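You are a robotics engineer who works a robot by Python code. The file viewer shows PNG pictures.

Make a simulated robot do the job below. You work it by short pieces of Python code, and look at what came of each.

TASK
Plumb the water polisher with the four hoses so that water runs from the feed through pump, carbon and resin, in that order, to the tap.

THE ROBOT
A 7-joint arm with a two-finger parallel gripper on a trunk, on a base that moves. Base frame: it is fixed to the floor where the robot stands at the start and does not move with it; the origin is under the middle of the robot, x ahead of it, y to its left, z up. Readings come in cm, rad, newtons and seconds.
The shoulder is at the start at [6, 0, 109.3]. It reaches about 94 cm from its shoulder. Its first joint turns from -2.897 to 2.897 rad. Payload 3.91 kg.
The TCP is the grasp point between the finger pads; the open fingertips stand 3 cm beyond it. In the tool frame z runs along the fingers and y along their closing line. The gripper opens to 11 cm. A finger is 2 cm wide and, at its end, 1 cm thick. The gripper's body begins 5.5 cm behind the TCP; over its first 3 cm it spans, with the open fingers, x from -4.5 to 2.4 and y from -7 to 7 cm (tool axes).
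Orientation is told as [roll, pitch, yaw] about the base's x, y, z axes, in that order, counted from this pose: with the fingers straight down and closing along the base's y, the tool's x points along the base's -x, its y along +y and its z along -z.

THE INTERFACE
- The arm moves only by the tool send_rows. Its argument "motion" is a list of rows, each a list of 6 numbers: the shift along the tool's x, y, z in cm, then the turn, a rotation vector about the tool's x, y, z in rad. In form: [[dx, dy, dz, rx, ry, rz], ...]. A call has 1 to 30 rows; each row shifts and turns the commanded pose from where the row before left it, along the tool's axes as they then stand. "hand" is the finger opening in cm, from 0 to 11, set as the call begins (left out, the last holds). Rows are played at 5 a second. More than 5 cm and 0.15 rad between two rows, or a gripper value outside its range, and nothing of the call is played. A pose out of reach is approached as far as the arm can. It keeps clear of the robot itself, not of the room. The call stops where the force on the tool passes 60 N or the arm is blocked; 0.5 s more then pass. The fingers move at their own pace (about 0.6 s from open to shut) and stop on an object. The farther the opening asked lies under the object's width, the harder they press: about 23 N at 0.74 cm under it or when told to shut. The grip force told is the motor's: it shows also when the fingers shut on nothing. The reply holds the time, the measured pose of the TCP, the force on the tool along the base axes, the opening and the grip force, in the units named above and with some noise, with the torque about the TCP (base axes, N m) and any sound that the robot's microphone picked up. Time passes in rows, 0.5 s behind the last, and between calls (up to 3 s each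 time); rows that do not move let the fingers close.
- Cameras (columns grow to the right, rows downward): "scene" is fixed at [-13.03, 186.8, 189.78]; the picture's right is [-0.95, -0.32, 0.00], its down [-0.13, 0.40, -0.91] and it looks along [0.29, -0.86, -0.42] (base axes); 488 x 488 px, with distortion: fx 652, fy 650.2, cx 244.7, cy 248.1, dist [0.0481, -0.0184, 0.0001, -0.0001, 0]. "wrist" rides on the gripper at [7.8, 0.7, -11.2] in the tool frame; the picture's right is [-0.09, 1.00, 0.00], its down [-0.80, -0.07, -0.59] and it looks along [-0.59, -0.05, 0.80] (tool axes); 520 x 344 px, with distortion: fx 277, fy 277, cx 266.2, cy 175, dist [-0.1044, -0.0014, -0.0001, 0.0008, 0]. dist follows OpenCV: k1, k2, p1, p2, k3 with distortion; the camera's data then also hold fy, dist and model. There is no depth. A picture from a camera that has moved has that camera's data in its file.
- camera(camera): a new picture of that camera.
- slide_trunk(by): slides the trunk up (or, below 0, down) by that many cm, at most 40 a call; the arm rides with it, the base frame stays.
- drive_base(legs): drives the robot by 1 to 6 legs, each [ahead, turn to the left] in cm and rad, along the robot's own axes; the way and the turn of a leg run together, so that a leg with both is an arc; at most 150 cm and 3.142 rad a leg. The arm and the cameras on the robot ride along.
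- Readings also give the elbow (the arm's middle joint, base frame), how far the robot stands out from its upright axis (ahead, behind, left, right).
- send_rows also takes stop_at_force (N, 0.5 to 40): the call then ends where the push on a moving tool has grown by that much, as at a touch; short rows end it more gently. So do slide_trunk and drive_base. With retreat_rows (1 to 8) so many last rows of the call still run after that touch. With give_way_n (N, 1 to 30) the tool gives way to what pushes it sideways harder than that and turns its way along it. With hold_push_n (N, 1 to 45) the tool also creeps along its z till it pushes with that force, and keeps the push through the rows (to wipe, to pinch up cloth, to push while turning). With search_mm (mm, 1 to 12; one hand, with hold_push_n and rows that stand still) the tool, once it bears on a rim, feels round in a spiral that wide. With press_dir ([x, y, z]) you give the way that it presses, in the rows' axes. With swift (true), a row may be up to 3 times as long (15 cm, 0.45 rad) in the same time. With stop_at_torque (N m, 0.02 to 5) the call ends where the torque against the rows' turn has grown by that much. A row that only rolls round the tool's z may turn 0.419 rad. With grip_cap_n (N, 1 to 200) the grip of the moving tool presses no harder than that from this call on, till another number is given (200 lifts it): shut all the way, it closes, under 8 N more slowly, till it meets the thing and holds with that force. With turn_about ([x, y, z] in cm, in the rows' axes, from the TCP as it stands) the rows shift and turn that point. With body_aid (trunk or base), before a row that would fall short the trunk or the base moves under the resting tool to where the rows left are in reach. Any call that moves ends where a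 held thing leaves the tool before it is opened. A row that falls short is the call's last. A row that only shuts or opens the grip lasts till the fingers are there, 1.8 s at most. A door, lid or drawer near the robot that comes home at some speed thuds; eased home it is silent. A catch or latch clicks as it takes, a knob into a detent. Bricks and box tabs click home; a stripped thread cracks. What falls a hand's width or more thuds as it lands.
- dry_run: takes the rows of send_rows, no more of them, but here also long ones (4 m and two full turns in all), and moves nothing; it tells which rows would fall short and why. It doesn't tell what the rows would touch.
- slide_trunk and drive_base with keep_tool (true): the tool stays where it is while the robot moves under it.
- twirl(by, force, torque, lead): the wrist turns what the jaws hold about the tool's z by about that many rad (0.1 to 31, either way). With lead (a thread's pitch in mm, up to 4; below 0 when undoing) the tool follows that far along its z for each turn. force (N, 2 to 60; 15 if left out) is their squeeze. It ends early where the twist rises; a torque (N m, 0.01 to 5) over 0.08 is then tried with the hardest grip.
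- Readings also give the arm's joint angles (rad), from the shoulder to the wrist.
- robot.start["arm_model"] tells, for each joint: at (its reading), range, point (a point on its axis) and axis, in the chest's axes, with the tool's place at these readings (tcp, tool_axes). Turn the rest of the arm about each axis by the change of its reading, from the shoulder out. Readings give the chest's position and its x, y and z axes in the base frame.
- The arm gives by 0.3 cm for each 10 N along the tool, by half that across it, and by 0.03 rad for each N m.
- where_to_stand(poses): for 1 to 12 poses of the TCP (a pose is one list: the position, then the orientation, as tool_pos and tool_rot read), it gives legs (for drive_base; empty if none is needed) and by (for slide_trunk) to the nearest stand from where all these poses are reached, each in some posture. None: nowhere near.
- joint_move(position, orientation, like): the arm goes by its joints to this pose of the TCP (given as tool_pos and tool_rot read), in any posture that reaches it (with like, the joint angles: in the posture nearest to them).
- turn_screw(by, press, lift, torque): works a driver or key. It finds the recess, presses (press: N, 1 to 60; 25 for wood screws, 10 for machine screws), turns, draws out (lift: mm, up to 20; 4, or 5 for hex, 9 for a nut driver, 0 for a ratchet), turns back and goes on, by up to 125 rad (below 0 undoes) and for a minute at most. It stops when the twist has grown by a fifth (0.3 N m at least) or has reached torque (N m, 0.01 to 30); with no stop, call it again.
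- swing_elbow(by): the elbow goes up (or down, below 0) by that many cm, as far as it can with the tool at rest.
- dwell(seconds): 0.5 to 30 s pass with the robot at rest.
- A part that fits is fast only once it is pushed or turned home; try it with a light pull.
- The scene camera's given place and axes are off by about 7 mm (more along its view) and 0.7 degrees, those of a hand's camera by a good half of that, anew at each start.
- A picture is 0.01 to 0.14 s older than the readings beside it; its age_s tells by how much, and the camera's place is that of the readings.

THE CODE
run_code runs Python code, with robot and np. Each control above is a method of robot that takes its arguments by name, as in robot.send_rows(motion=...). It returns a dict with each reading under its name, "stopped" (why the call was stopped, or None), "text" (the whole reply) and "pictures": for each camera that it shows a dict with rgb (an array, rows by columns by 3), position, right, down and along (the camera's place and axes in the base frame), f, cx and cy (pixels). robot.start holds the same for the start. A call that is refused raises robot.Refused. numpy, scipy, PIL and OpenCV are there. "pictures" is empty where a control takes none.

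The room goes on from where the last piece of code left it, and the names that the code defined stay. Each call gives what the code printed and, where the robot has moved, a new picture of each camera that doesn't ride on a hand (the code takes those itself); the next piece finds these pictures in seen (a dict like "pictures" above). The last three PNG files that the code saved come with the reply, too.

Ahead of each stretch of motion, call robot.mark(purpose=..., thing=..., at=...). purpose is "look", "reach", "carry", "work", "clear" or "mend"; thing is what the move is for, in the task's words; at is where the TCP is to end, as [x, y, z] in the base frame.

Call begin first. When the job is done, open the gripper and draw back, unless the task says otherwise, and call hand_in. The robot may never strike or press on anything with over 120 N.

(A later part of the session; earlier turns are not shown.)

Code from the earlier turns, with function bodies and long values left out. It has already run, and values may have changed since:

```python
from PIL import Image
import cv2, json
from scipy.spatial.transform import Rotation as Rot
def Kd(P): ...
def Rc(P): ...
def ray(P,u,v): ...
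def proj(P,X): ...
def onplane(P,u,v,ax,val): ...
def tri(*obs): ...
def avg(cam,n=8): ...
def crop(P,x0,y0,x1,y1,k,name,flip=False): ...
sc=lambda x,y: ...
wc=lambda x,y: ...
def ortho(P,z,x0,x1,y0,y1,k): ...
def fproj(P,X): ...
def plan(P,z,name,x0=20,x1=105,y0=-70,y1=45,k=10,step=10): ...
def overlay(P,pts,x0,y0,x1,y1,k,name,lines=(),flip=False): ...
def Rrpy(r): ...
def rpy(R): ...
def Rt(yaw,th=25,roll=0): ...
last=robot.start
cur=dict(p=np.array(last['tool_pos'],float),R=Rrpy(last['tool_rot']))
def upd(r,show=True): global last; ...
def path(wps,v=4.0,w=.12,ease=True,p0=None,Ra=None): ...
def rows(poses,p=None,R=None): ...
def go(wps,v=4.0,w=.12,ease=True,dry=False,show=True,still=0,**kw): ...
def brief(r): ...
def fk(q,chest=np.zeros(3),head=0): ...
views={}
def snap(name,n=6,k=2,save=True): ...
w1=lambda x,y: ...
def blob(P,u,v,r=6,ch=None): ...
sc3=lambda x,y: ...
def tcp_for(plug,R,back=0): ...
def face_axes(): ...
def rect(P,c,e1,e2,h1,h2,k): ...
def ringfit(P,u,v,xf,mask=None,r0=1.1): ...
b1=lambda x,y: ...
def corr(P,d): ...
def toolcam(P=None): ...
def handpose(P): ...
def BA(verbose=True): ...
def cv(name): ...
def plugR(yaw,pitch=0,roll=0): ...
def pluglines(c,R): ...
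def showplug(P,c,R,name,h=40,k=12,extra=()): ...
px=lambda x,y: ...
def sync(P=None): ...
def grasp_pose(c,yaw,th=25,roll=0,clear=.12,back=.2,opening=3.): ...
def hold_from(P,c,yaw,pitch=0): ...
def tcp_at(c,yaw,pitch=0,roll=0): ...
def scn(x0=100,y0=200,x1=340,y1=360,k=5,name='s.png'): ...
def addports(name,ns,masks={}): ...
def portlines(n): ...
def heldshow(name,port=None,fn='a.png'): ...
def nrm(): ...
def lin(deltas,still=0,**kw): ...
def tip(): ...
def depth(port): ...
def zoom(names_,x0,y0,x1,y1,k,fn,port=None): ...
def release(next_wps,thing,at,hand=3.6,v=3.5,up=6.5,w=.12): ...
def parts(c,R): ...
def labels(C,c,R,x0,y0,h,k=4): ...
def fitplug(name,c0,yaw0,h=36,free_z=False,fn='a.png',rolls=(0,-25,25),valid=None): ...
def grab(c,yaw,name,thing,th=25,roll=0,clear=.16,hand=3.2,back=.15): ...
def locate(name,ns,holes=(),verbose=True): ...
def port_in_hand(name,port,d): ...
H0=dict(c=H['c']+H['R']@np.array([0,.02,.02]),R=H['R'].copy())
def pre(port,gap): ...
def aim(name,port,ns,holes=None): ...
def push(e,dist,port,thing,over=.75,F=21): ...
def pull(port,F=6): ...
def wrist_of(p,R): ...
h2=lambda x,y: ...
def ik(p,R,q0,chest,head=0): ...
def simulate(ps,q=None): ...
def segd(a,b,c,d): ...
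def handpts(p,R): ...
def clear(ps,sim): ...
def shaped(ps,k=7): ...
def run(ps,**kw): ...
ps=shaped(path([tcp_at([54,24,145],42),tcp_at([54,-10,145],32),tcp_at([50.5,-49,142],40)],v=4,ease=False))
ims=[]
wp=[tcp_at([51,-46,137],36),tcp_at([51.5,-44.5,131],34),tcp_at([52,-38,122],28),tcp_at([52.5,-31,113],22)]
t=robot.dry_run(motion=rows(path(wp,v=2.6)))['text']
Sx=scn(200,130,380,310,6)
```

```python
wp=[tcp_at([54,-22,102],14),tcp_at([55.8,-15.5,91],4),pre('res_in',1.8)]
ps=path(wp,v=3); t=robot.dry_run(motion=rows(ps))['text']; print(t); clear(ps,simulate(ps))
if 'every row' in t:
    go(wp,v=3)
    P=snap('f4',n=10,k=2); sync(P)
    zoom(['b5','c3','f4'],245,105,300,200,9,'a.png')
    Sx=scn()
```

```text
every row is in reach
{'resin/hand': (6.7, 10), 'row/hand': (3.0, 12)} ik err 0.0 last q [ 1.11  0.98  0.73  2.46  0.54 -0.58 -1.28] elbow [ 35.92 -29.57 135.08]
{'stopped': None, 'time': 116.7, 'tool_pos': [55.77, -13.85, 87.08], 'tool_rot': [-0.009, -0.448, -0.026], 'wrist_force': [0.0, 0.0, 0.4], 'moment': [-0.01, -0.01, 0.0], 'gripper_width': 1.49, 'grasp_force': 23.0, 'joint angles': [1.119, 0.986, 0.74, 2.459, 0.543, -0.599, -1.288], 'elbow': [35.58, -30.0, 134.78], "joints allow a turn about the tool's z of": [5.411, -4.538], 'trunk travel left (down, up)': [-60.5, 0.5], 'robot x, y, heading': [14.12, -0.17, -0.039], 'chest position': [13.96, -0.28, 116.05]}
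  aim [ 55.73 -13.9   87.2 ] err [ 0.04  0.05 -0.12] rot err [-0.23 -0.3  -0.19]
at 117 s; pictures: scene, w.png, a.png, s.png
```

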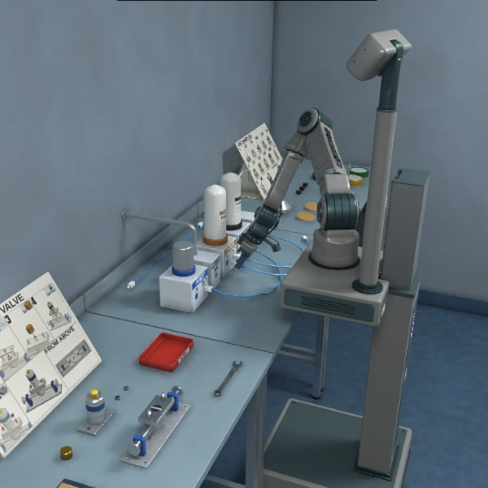

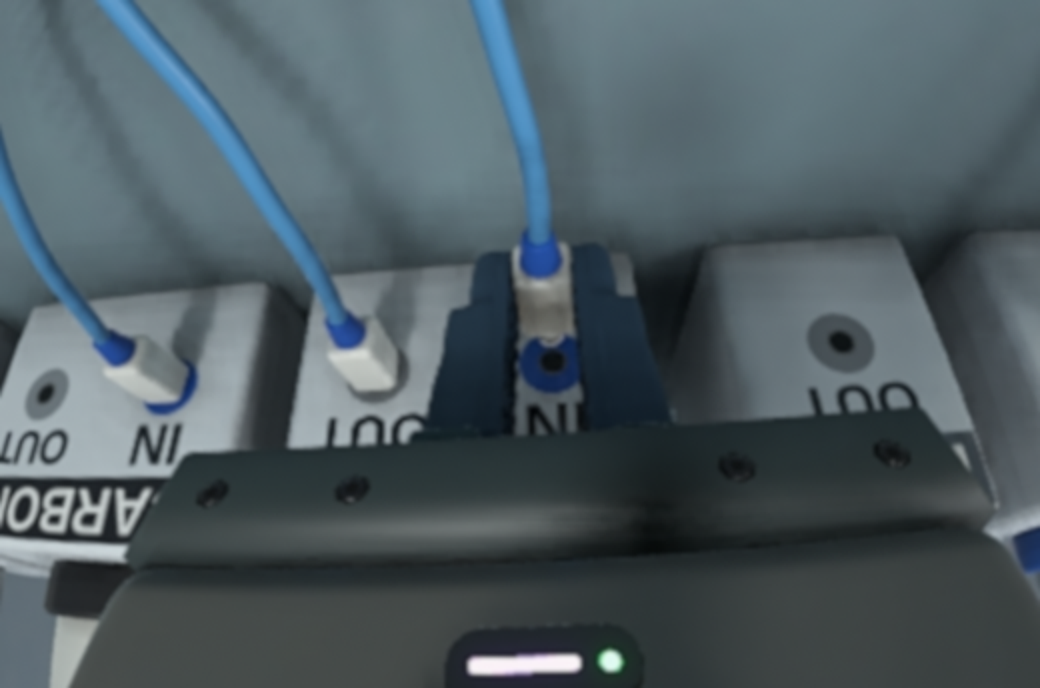

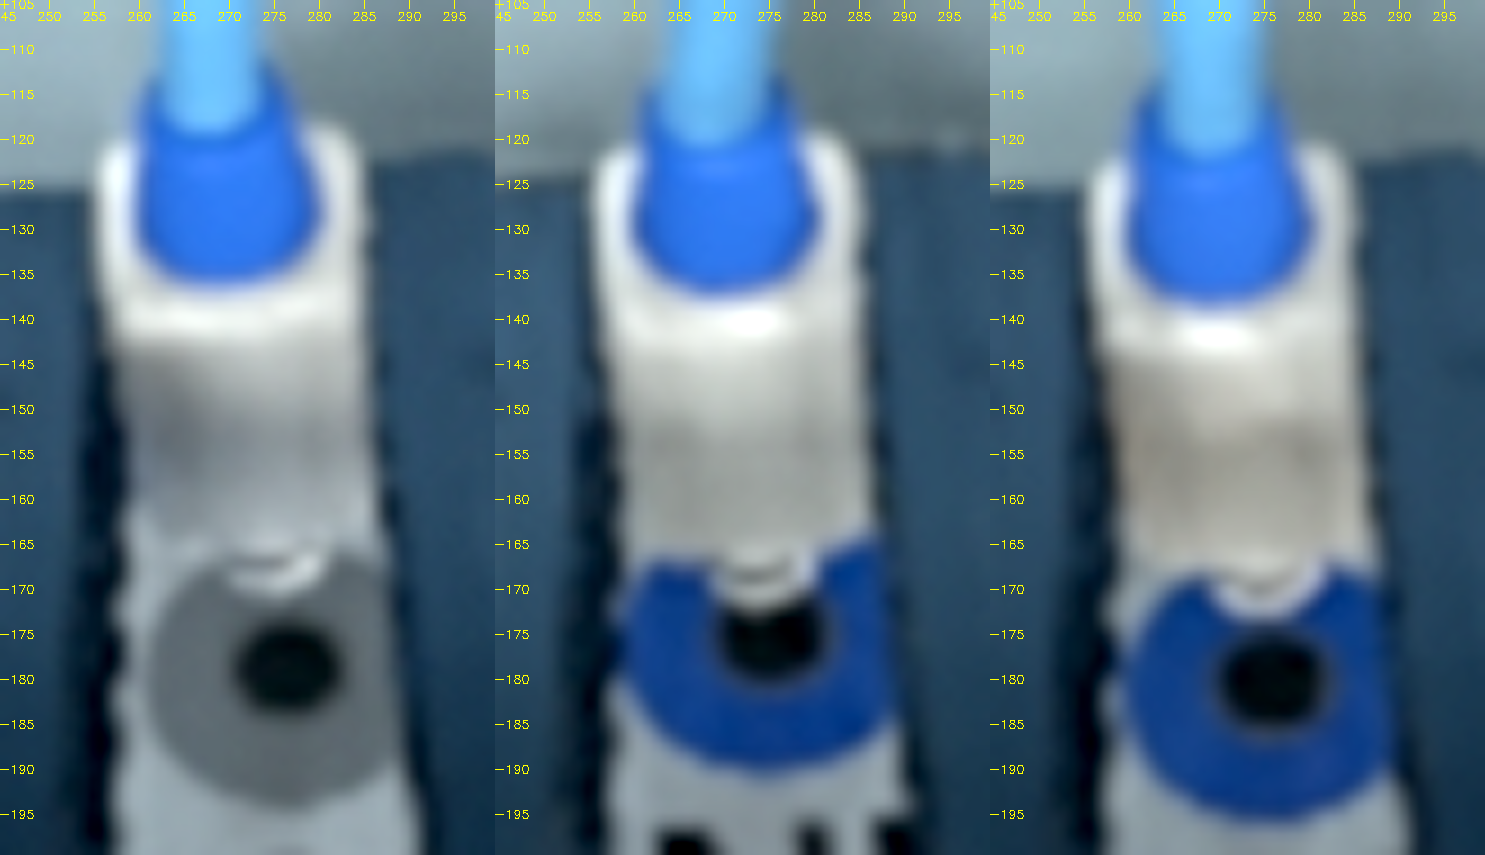

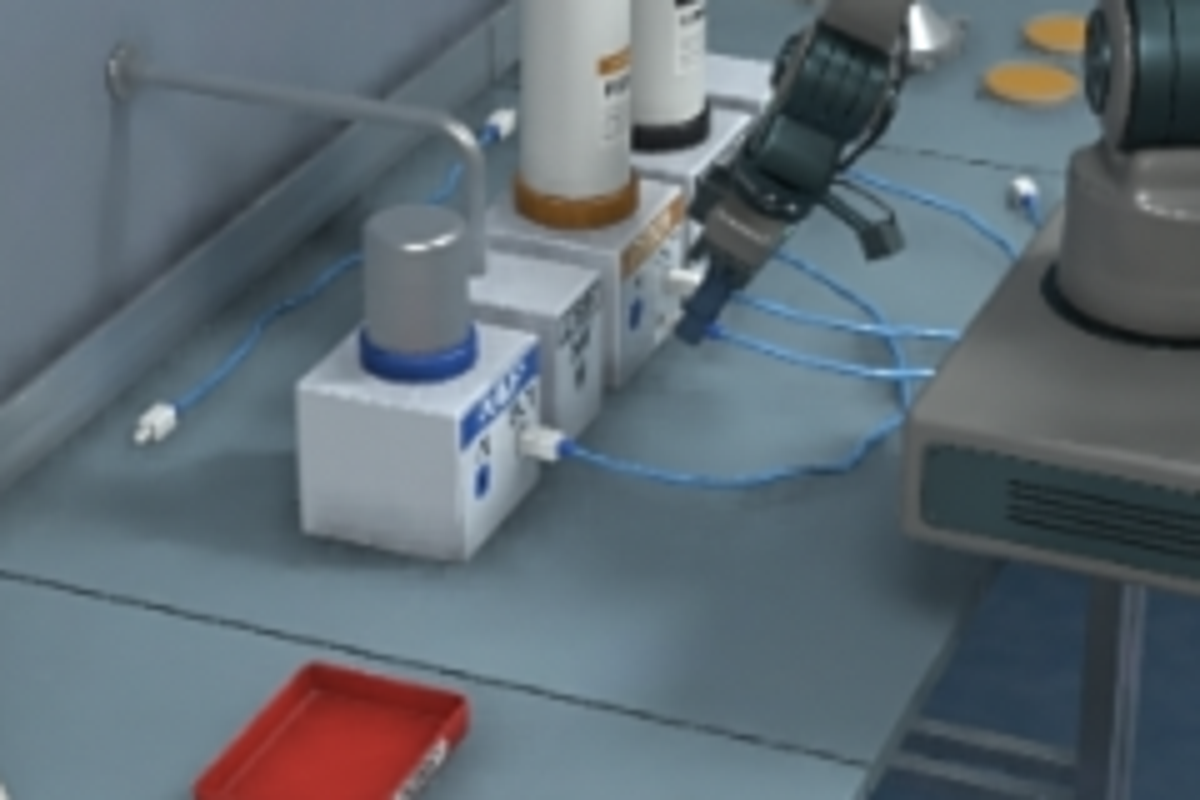

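```python
H=dict(c=H0['c']+H0['R']@np.array([.05,0,.11]),R=H0['R'].copy())
e,dist=aim('f4','res_in',['feed_out','carb_out'])
r=push(e,dist,'res_in',"push the plug into resin IN")
P=snap('f5',n=8,k=2); e2,d2=aim('f5','res_in',['feed_out'],holes=[])
if 'snap' in str(r.get('heard')) and d2<.2:
    pull('res_in',7); snap('f6',n=6,save=False); aim('f6','res_in',['feed_out'],holes=[]); zoom(['b8','f5','f6'],245,105,300,200,8,'a.png')
Sx=scn(); plan(Sx,80.7,'p.png',y0=-85,y1=30)
```

```text
cam shift [ 0.11  0.02 -0.02] res px [-0.55 -0.24 -0.24 -0.14  0.7   0.4 ]
  port in plug frame [4.43 0.03 0.07] side error [0.   0.02 0.07] to seat 2.86 axis [ 1.   -0.03  0.  ]
{'stopped': None, 'time': 120.0, 'tool_pos': [58.51, -13.89, 87.24], 'tool_rot': [-0.008, -0.433, -0.031], 'wrist_force': [-17.4, -1.6, 3.1], 'moment': [-0.02, 0.37, -0.11], 'gripper_width': 1.49, 'grasp_force': 22.3, 'heard': 'snap'}
  tip depth 0.87 side -0.02 up 0.13
  cam shift [ 0.02 -0.08 -0.05] res px [-0.08 -0.02]
  port in plug frame [ 1.65  0.09 -0.09] side error [ 0.    0.1  -0.09] to seat 0.08 axis [ 1.   -0.03 -0.01]
{'stopped': None, 'time': 121.7, 'tool_pos': [58.47, -14.02, 87.31], 'tool_rot': [-0.01, -0.455, -0.026], 'wrist_force': [6.2, -1.8, -0.5], 'mean force': [6.82, -1.6, -0.51], 'moment': [-0.01, -0.11, -0.05], 'gripper_width': 1.49, 'grasp_force': 22.7}
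  tip depth 0.91 side 0.04 up 0.1
  cam shift [ 0.04 -0.1  -0.04] res px [-0.09 -0.01]
  port in plug frame [ 1.6   0.05 -0.05] side error [ 0.    0.06 -0.06] to seat 0.03 axis [ 1.   -0.03  0.01]
at 122 s; pictures: scene, a.png, s.png, p.png
```

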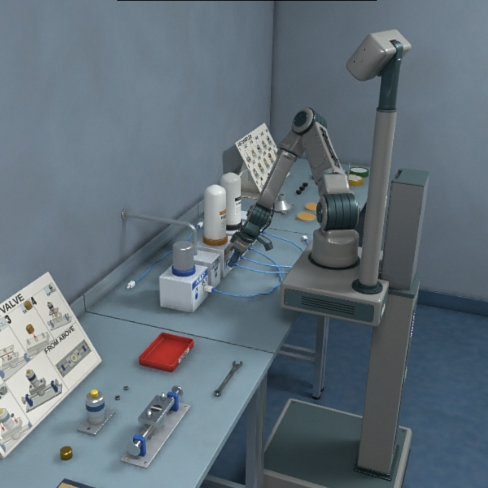

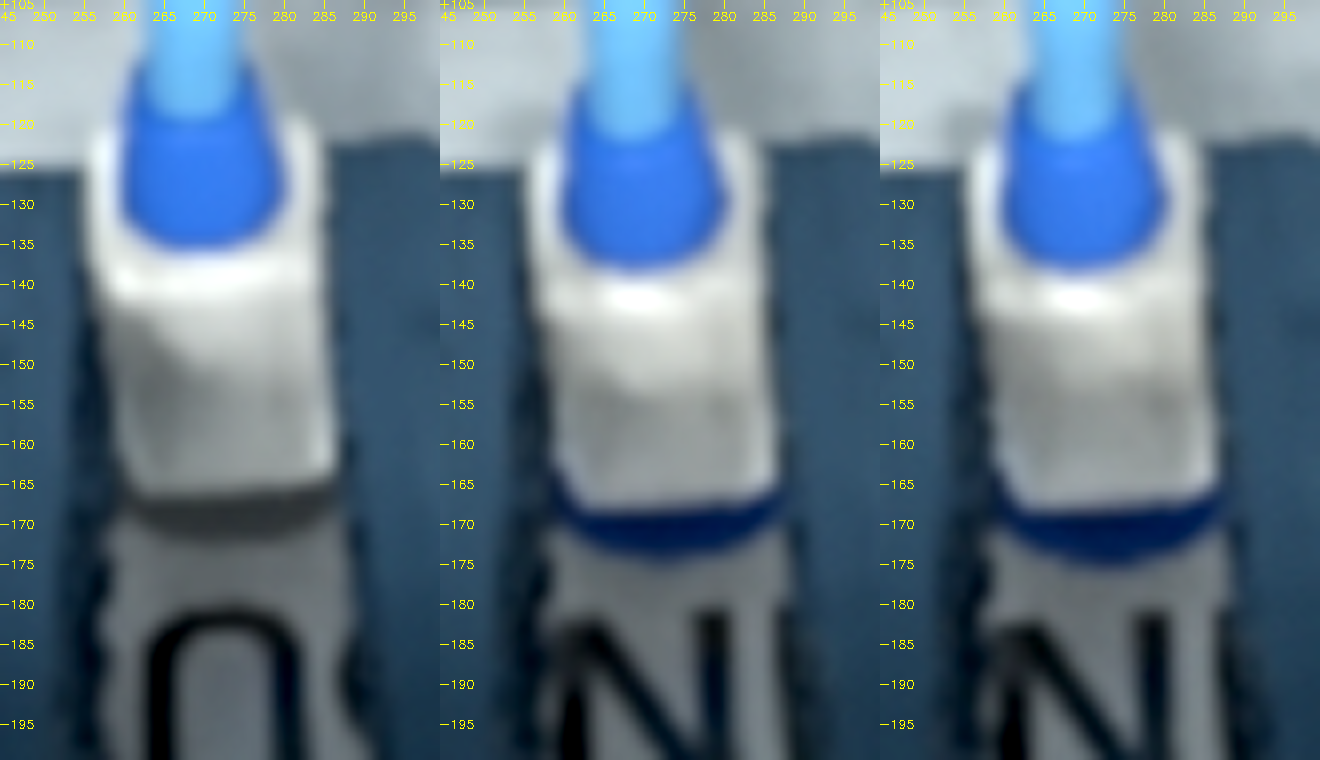

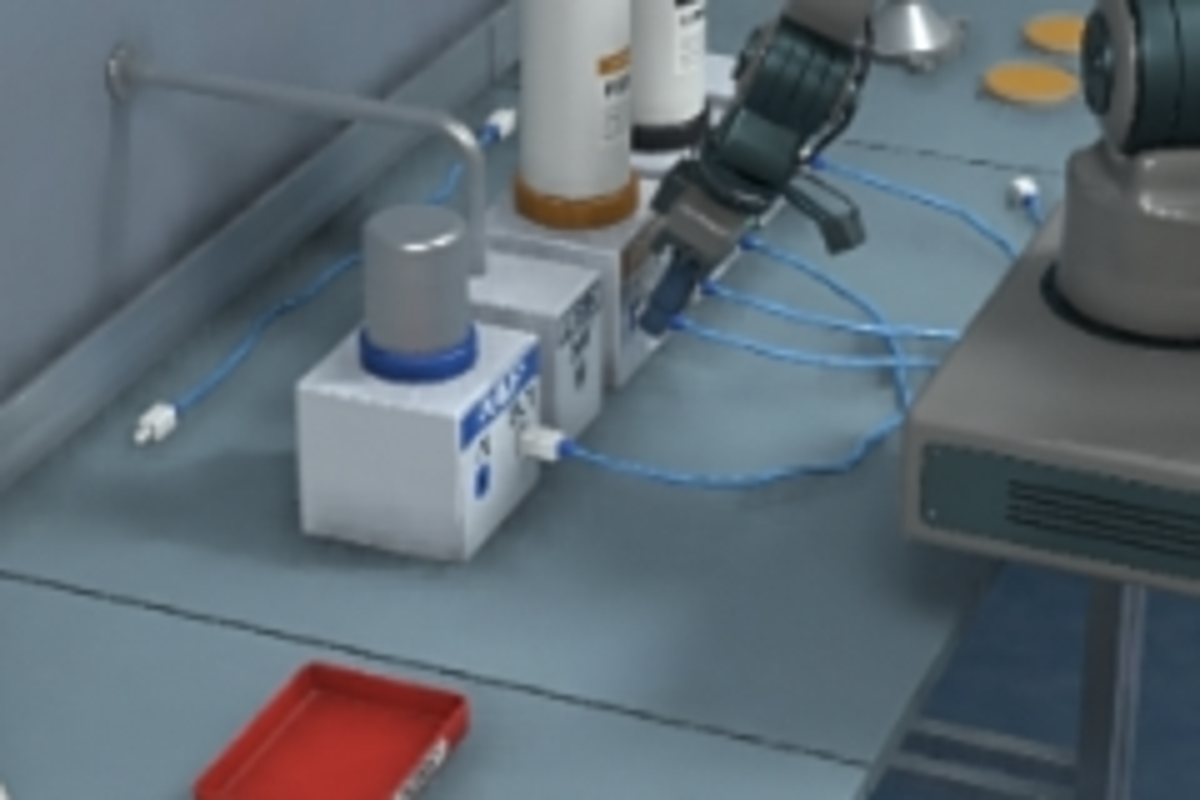

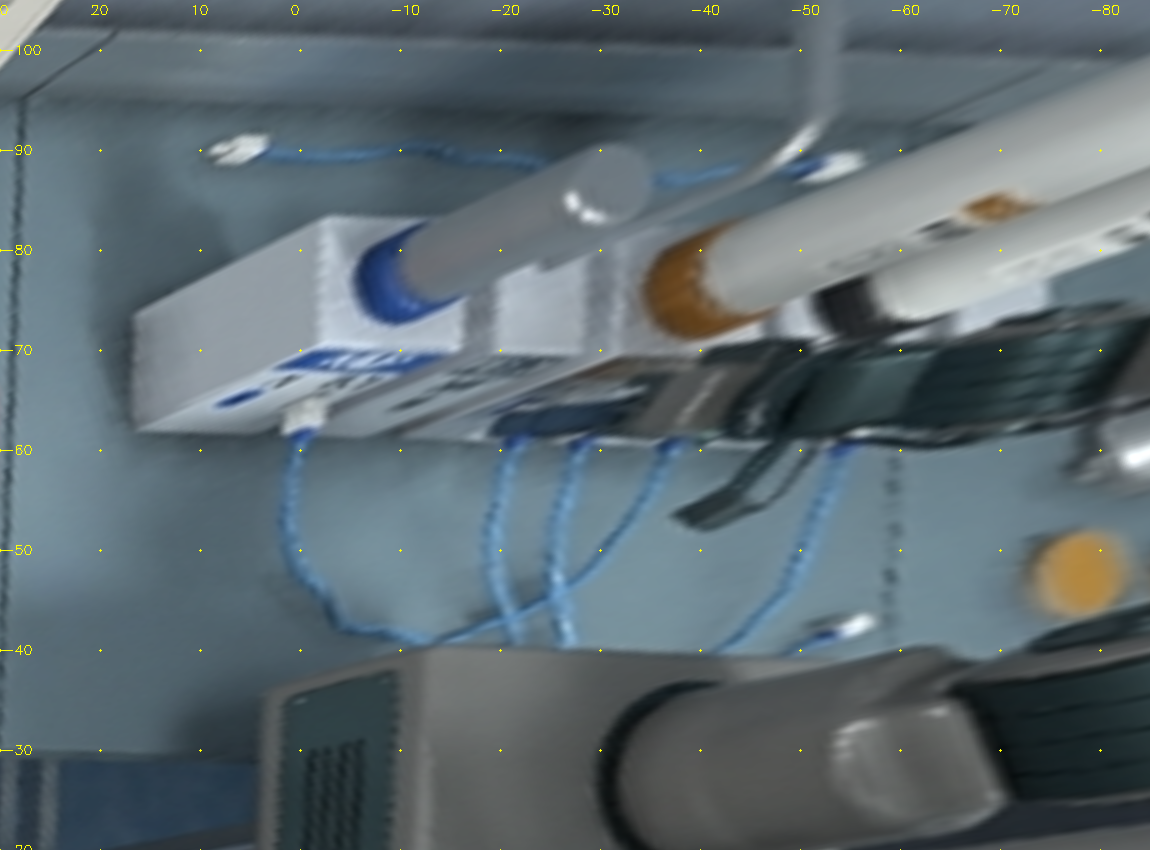

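```python
pg,Rg=grasp_pose([42.2,-54.7,80.72],-69)
wps=[([49,-34,96],Rt(-35,25)),(pg-Rg[:,2]*4.5,Rg)]
t=robot.dry_run(motion=rows(path([(cur['p']-cur['R'][:,2]*6.5-nrm()*.7,cur['R'])]+wps+[(pg,Rg)])))['text']; print(t)
if 'every row' in t:
    release(wps,"other plug of the third hose",pg,v=4)
    P=snap('g1',k=2); f=fitplug('g1',[42.2,-54.7,80.75],-69)
    Sx=scn(200,130,380,310,6)
```

```text
every row is in reach
{'stopped': None, 'time': 126.3, 'tool_pos': [40.83, -51.87, 87.06], 'tool_rot': [-0.002, -0.427, -1.202], 'wrist_force': [0.5, -0.4, -0.1], 'moment': [0.0, 0.01, 0.0], 'gripper_width': 3.58, 'grasp_force': 0.0, 'joint angles': [1.356, 0.897, 0.267, 1.92, 1.105, -0.202, -1.204], 'elbow': [26.68, -31.87, 136.86], "joints allow a turn about the tool's z of": [5.236, -5.236], 'trunk travel left (down, up)': [-60.5, 0.5], 'robot x, y, heading': [14.12, -0.17, -0.039], 'chest position': [13.98, -0.34, 116.1]}
  aim [ 41.03 -51.66  87.27] got [ 40.92 -51.85  87.13]
plug [ 42.34 -54.84  80.79] yaw roll pitch [-61.82  -5.1    0.12] cost 77.2
at 126 s; pictures: scene, w.png, a.png, s.png
```

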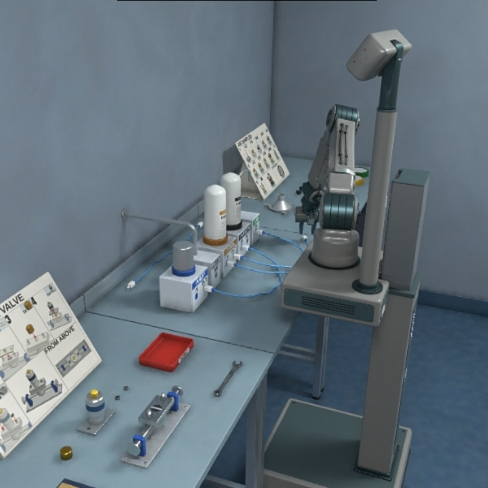

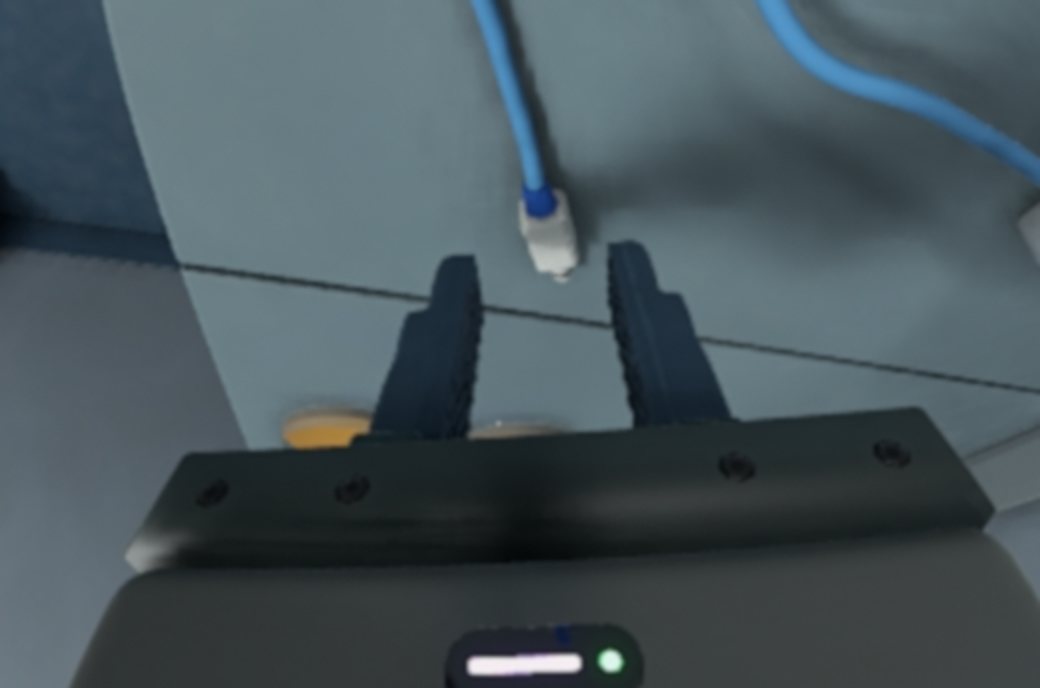

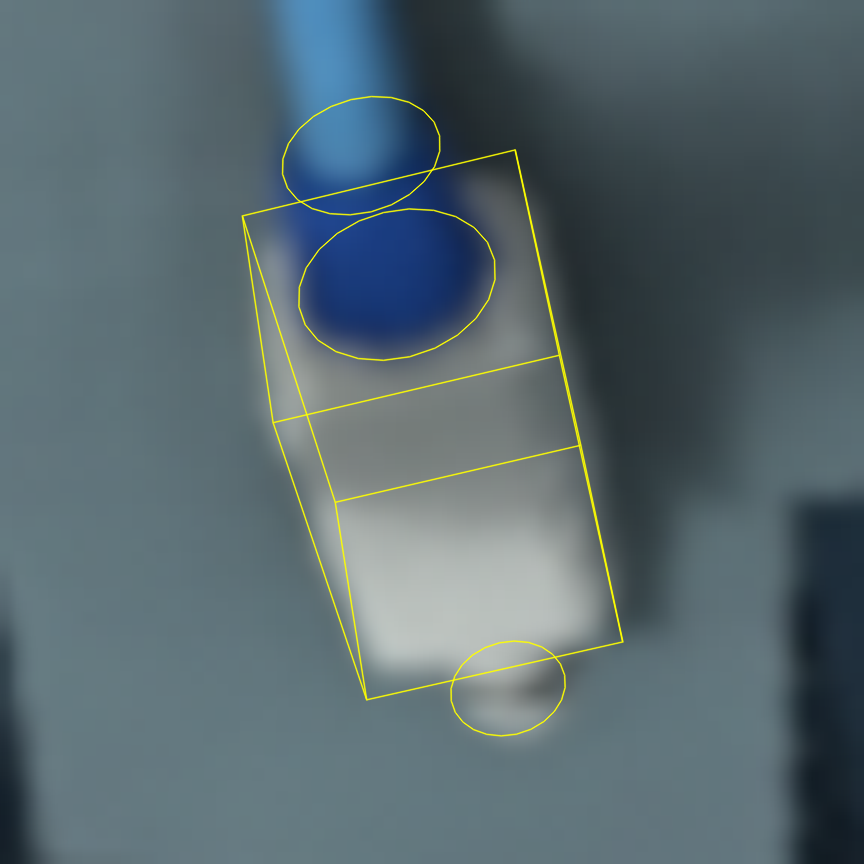

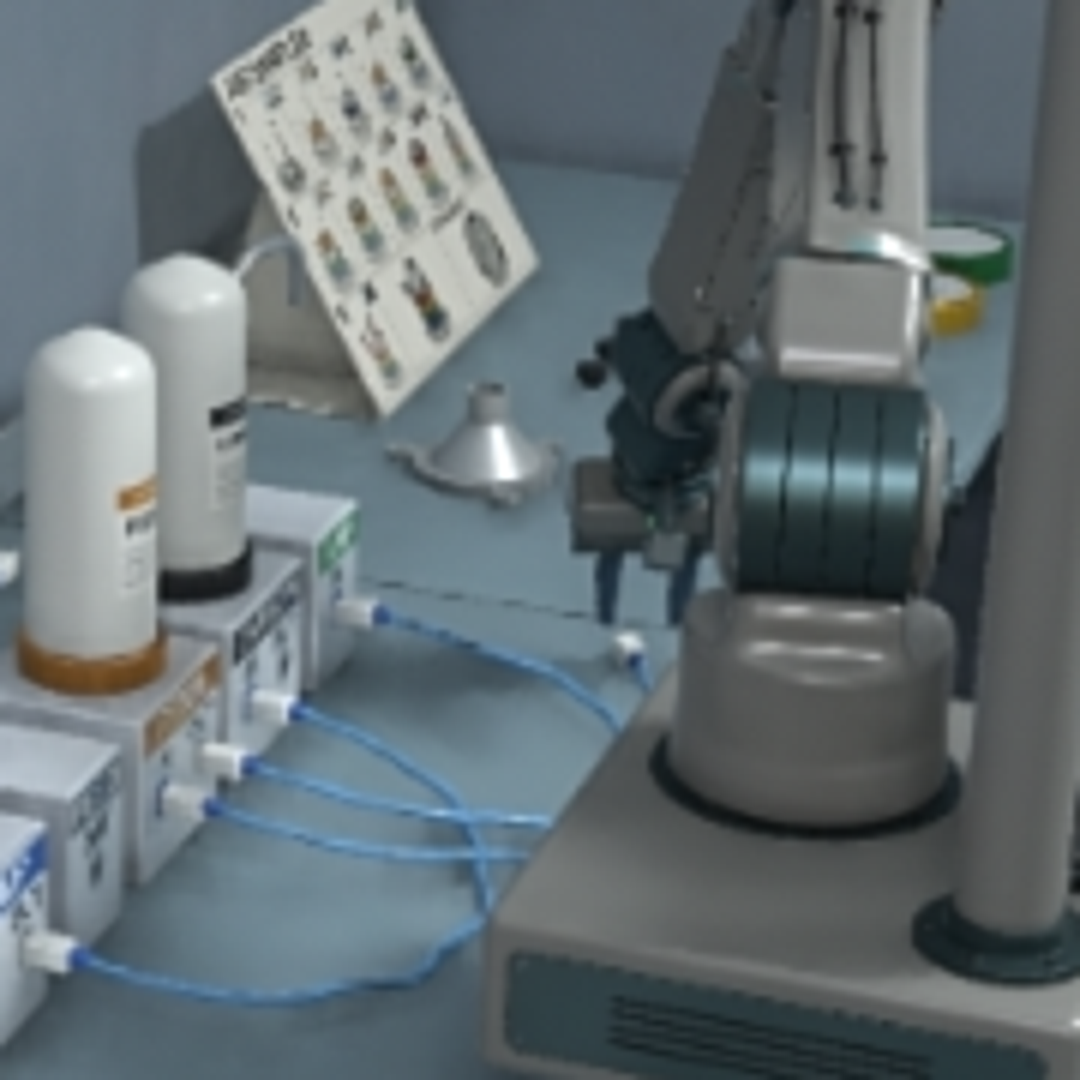

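```python
sync(views['g1'])
ok=grab(f[0],-61,'g2',"other plug of the third hose")
if ok and 1.4<last['gripper_width']<1.65:
    H=dict(c=H0['c'].copy(),R=H0['R'].copy())
    robot.mark(purpose="carry",thing="third hose's other plug to carbon OUT",at=pre('carb_out',-1.1)[0].tolist())
    wp=[tcp_at([43.3,-55,85],-56),tcp_at([48.5,-49,91.5],-32),tcp_at([53.5,-38.5,90],-10),pre('carb_out',1.8)]
    t=robot.dry_run(motion=rows(path(wp,v=3)))['text']; print(t)
    if 'every row' in t:
        go(wp,v=3,w=.12)
        P=snap('g3',n=10,k=2); sync(P)
        zoom(['b5','f4','g3'],245,105,300,200,9,'a.png')
        Sx=scn()
```

```text
aim [ 41.72 -53.72  83.23] err [0.04 0.12 0.14] rot err [-0.16  0.21 -0.08]
  stopped None [0.1, -0.1, -0.2] [41.76, -53.6, 83.37] [ 41.88 -53.53  83.26]
{'stopped': None, 'time': 129.1, 'tool_pos': [41.76, -53.61, 83.35], 'tool_rot': [-0.005, -0.437, -1.064], 'wrist_force': [0.5, 0.3, 0.1], 'mean force': [0.08, -0.06, -0.1], 'moment': [0.0, -0.01, 0.02], 'gripper_width': 1.51, 'grasp_force': 23.2, 'joint angles': [1.396, 1.019, 0.3, 1.819, 0.946, -0.183, -1.236], 'elbow': [25.41, -34.32, 132.87], "joints allow a turn about the tool's z of": [5.411, -5.061], 'trunk travel left (down, up)': [-60.5, 0.5], 'robot x, y, heading': [14.12, -0.17, -0.039], 'chest position': [13.98, -0.35, 116.1]}
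every row is in reach
{'stopped': None, 'time': 132.2, 'tool_pos': [55.12, -35.48, 87.24], 'tool_rot': [-0.004, -0.445, -0.023], 'wrist_force': [0.3, -0.3, 1.0], 'moment': [-0.01, -0.03, 0.01], 'gripper_width': 1.5, 'grasp_force': 23.0, 'joint angles': [1.288, 0.916, 0.485, 2.044, 0.588, -0.002, -1.627], 'elbow': [29.38, -31.3, 136.37], "joints allow a turn about the tool's z of": [6.283, -4.712], 'trunk travel left (down, up)': [-60.5, 0.5], 'robot x, y, heading': [14.11, -0.17, -0.039], 'chest position': [13.96, -0.37, 116.11]}
  aim [ 55.23 -35.28  87.3 ] err [-0.11 -0.2  -0.06] rot err [ 0.03 -0.13  0.11]
at 132 s; pictures: scene, w.png, a.png, s.png
```

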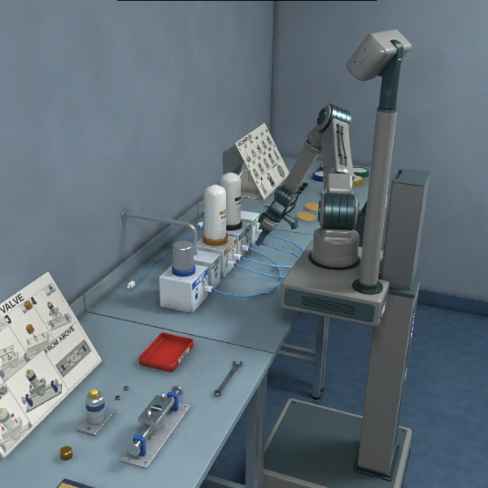

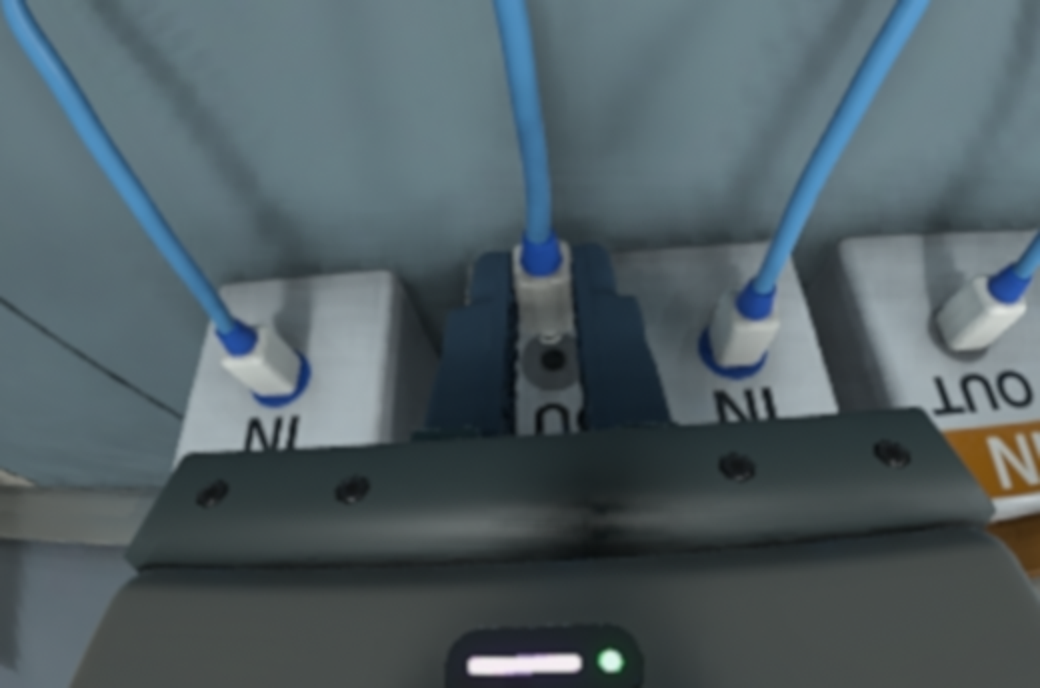

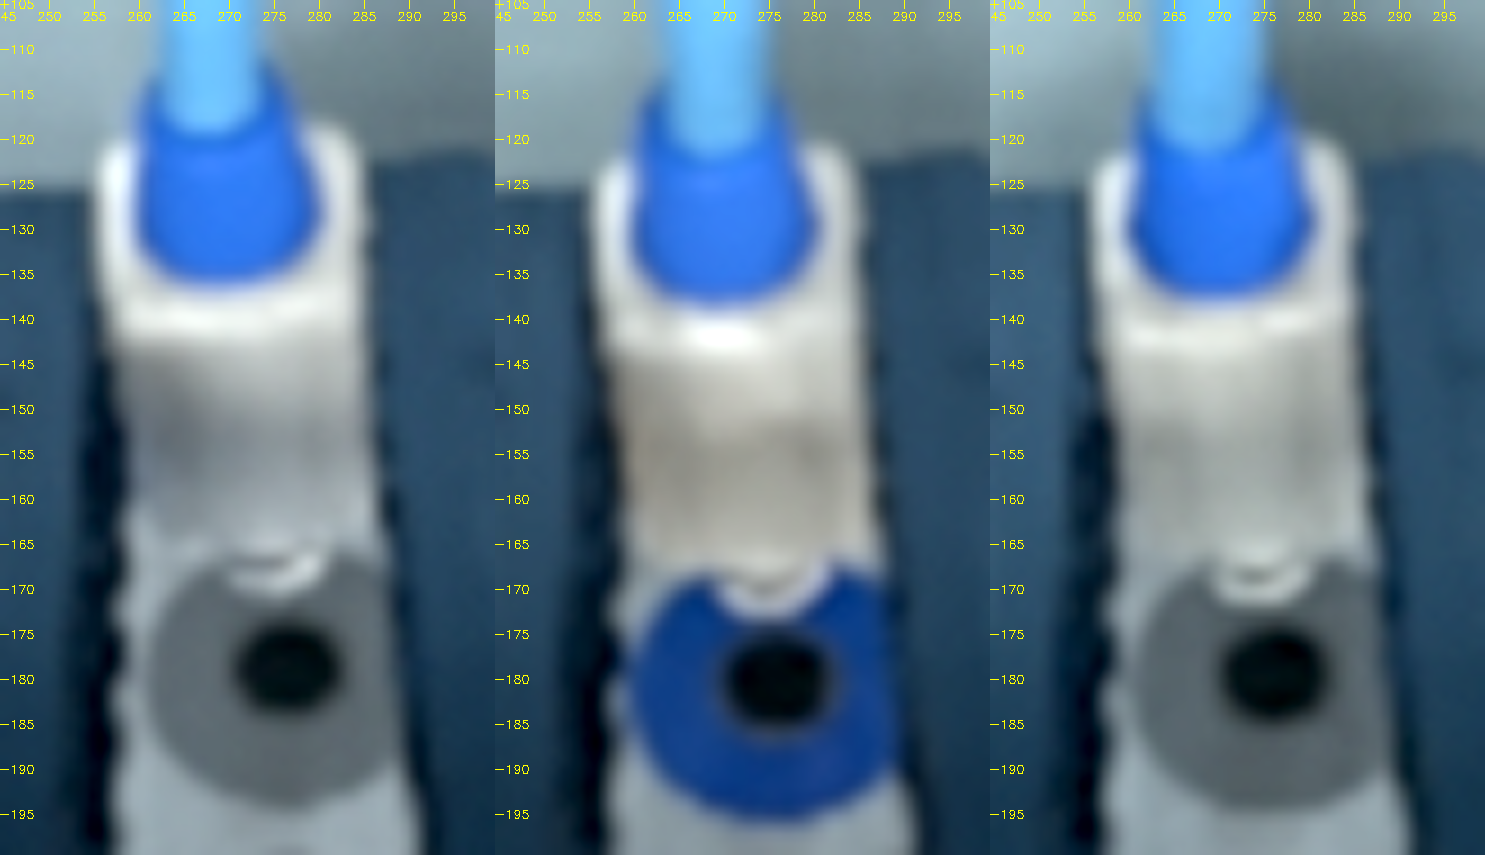

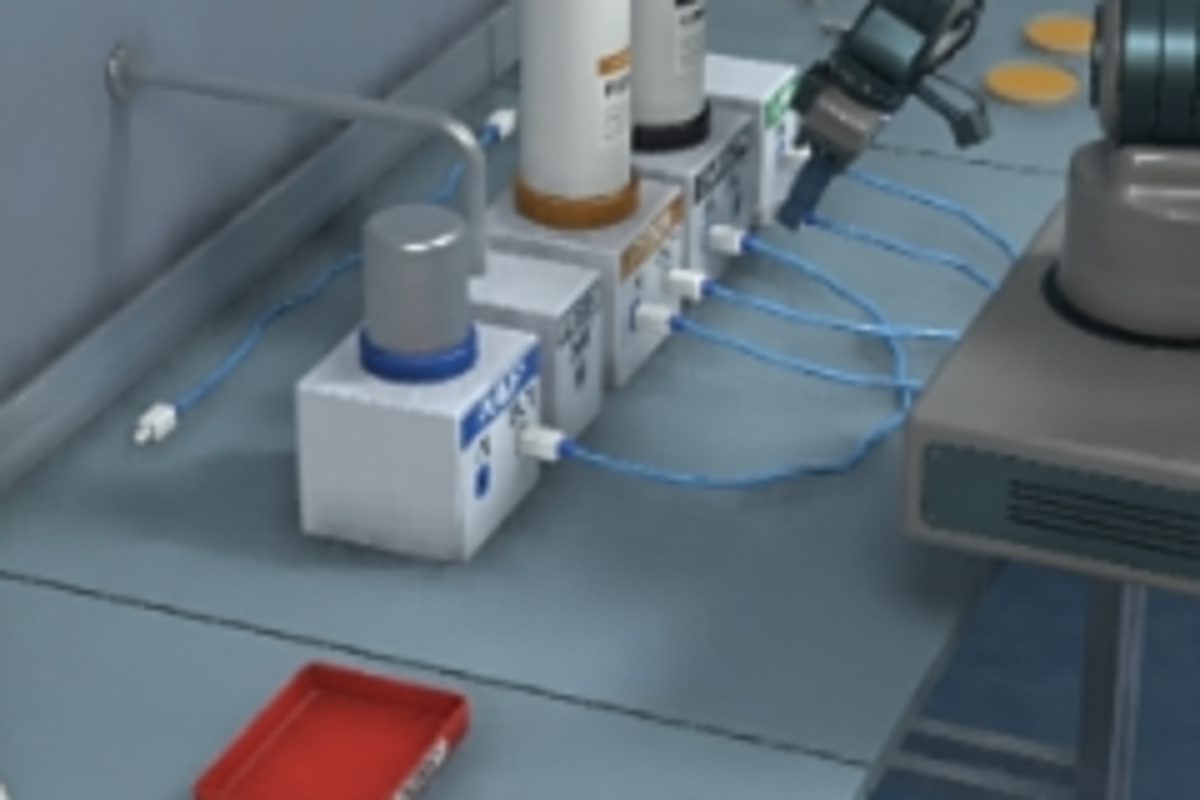

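```python
H=dict(c=H0['c']+H0['R']@np.array([.08,-.02,.03]),R=H0['R'].copy())
e,dist=aim('g3','carb_out',[])
r=push(e,dist,'carb_out',"push the plug into carbon OUT")
P=snap('g4',n=8,k=2)
if 'snap' in str(r.get('heard')):
    pull('carb_out',7); snap('g5',n=6,save=False); zoom(['b8','g4','g5'],245,105,300,200,8,'a.png')
Sx=scn()
```

```text
cam shift [0.04 0.02 0.07] res px [0.03 0.08]
  port in plug frame [4.51 0.04 0.02] side error [0.   0.05 0.03] to seat 2.94 axis [ 1.   -0.02  0.  ]
{'stopped': None, 'time': 135.5, 'tool_pos': [57.99, -35.38, 87.47], 'tool_rot': [-0.005, -0.43, -0.026], 'wrist_force': [-17.8, 0.5, 1.7], 'moment': [-0.02, 0.46, 0.04], 'gripper_width': 1.5, 'grasp_force': 23.0, 'heard': 'snap'}
  tip depth 0.79 side -0.07 up 0.07
{'stopped': None, 'time': 137.2, 'tool_pos': [57.85, -35.43, 87.35], 'tool_rot': [-0.008, -0.448, -0.02], 'wrist_force': [6.2, -1.4, 0.1], 'mean force': [5.88, -2.35, -0.47], 'moment': [-0.06, -0.06, -0.05], 'gripper_width': 1.5, 'grasp_force': 22.7}
  tip depth 0.85 side 0.09 up 0.12
at 137 s; pictures: scene, w.png, a.png, s.png
```

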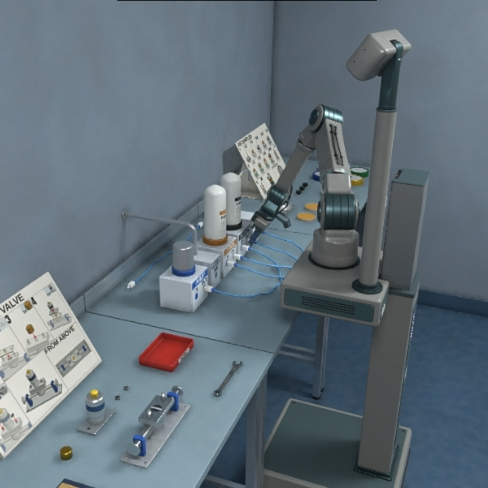

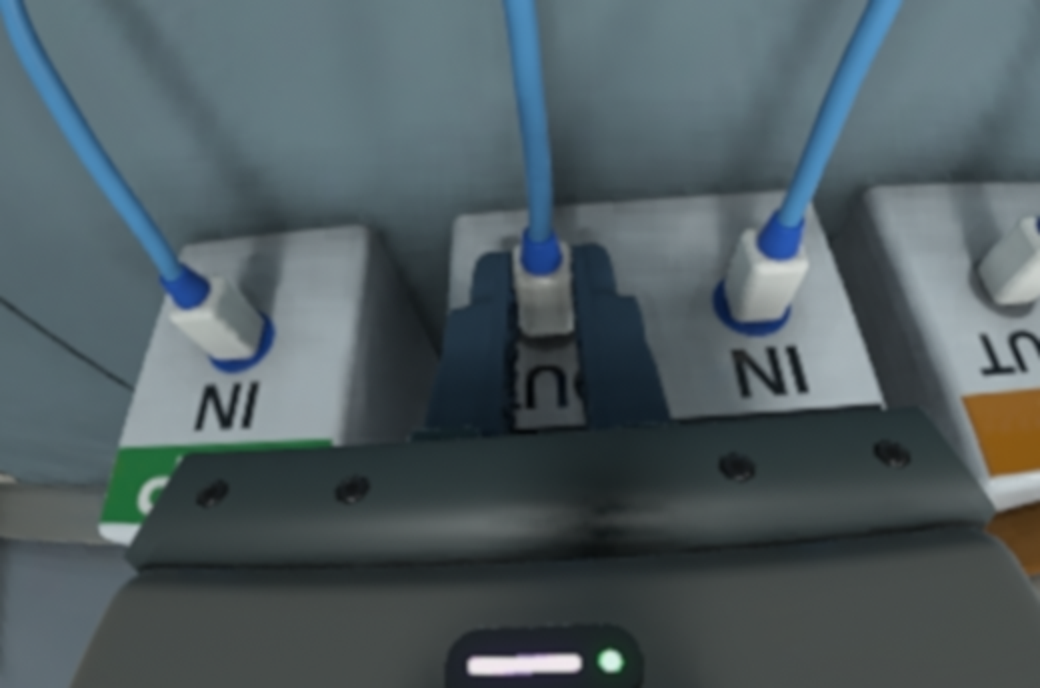

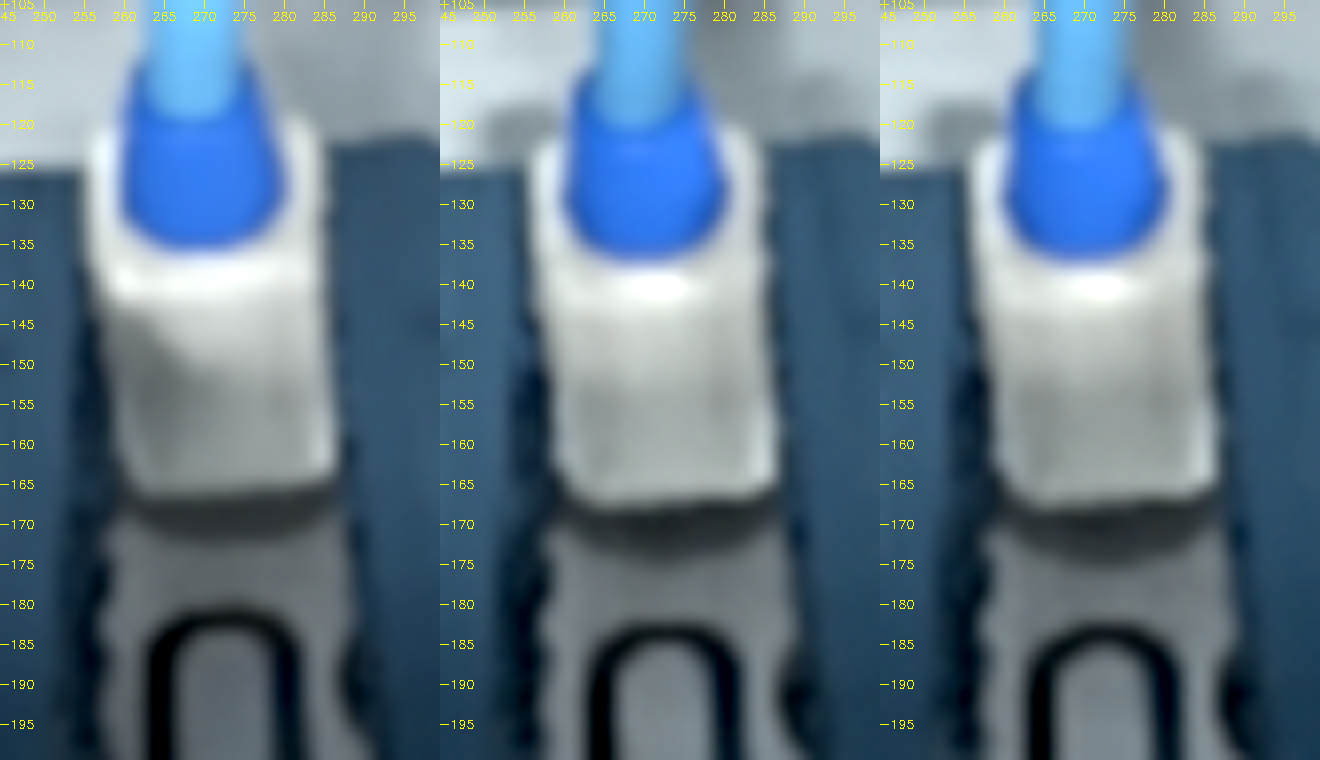

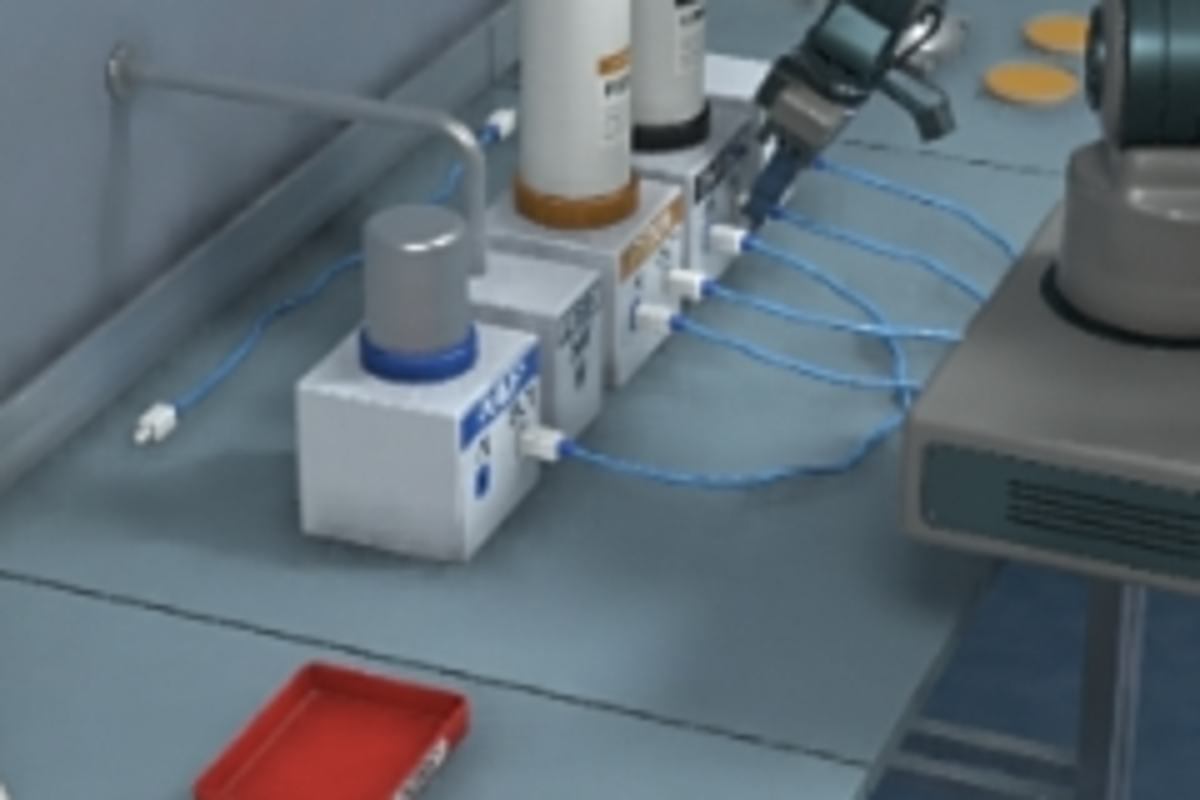

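```python
chest=np.array(last['chest position'])
THD,RLD=6,-4
pD,RD=grasp_pose([89.65,6.35,80.72],88.5,THD,RLD,clear=.14,back=.1); print(pD)
wD1=[([54,-24,100],Rt(10,22)),([56,-4,110],Rt(40,16)),([66,13,113],Rt(68,11)),([83,16,108],Rt(86,7,-3))]
wD2=[([88.6,14,96],RD),(pD+[0,4.3,3.0],RD)]
wD3=[(pD+[0,2,1.3],RD),(pD+[0,0,.6],RD),(pD,RD)]
ps=path([(cur['p']-cur['R'][:,2]*6.5-nrm()*.7,cur['R'])]+wD1); sim=simulate(ps); clear(ps,sim); print(len(ps),robot.dry_run(motion=rows(ps))['text'])
ps2=path(wD2+wD3,v=1.5,p0=ps[-1][0],Ra=ps[-1][1]); sim2=simulate(ps2,sim[-1][0]); clear(ps2,sim2); print(len(ps2))
```

```text
[89.46  5.98 83.3 ]
{'resin/hand': (6.1, 8), 'carbon/hand': (5.3, 0), 'motor/hand': (6.3, 15), 'row/hand': (1.9, 0), 'wall/hand': (7.8, 21)} ik err 0.0 last q [ 0.03  0.87  0.55  1.2  -0.36  1.08 -1.06] elbow [ 51.12  -0.72 138.13]
22 every row is in reach
{'pipe/arm': (2.2, 21), 'pipe/hand': (2.8, 19), 'resin/arm': (7.4, 21), 'wall/hand': (1.5, 15), 'wall/arm': (3.9, 21), 'upstand/hand': (2.3, 15)} ik err 0.0 last q [ 0.09  1.37  0.47  0.88 -0.47  0.89 -1.3 ] elbow [ 57.82  -3.62 120.18]
22
at 137 s; pictures: scene
```

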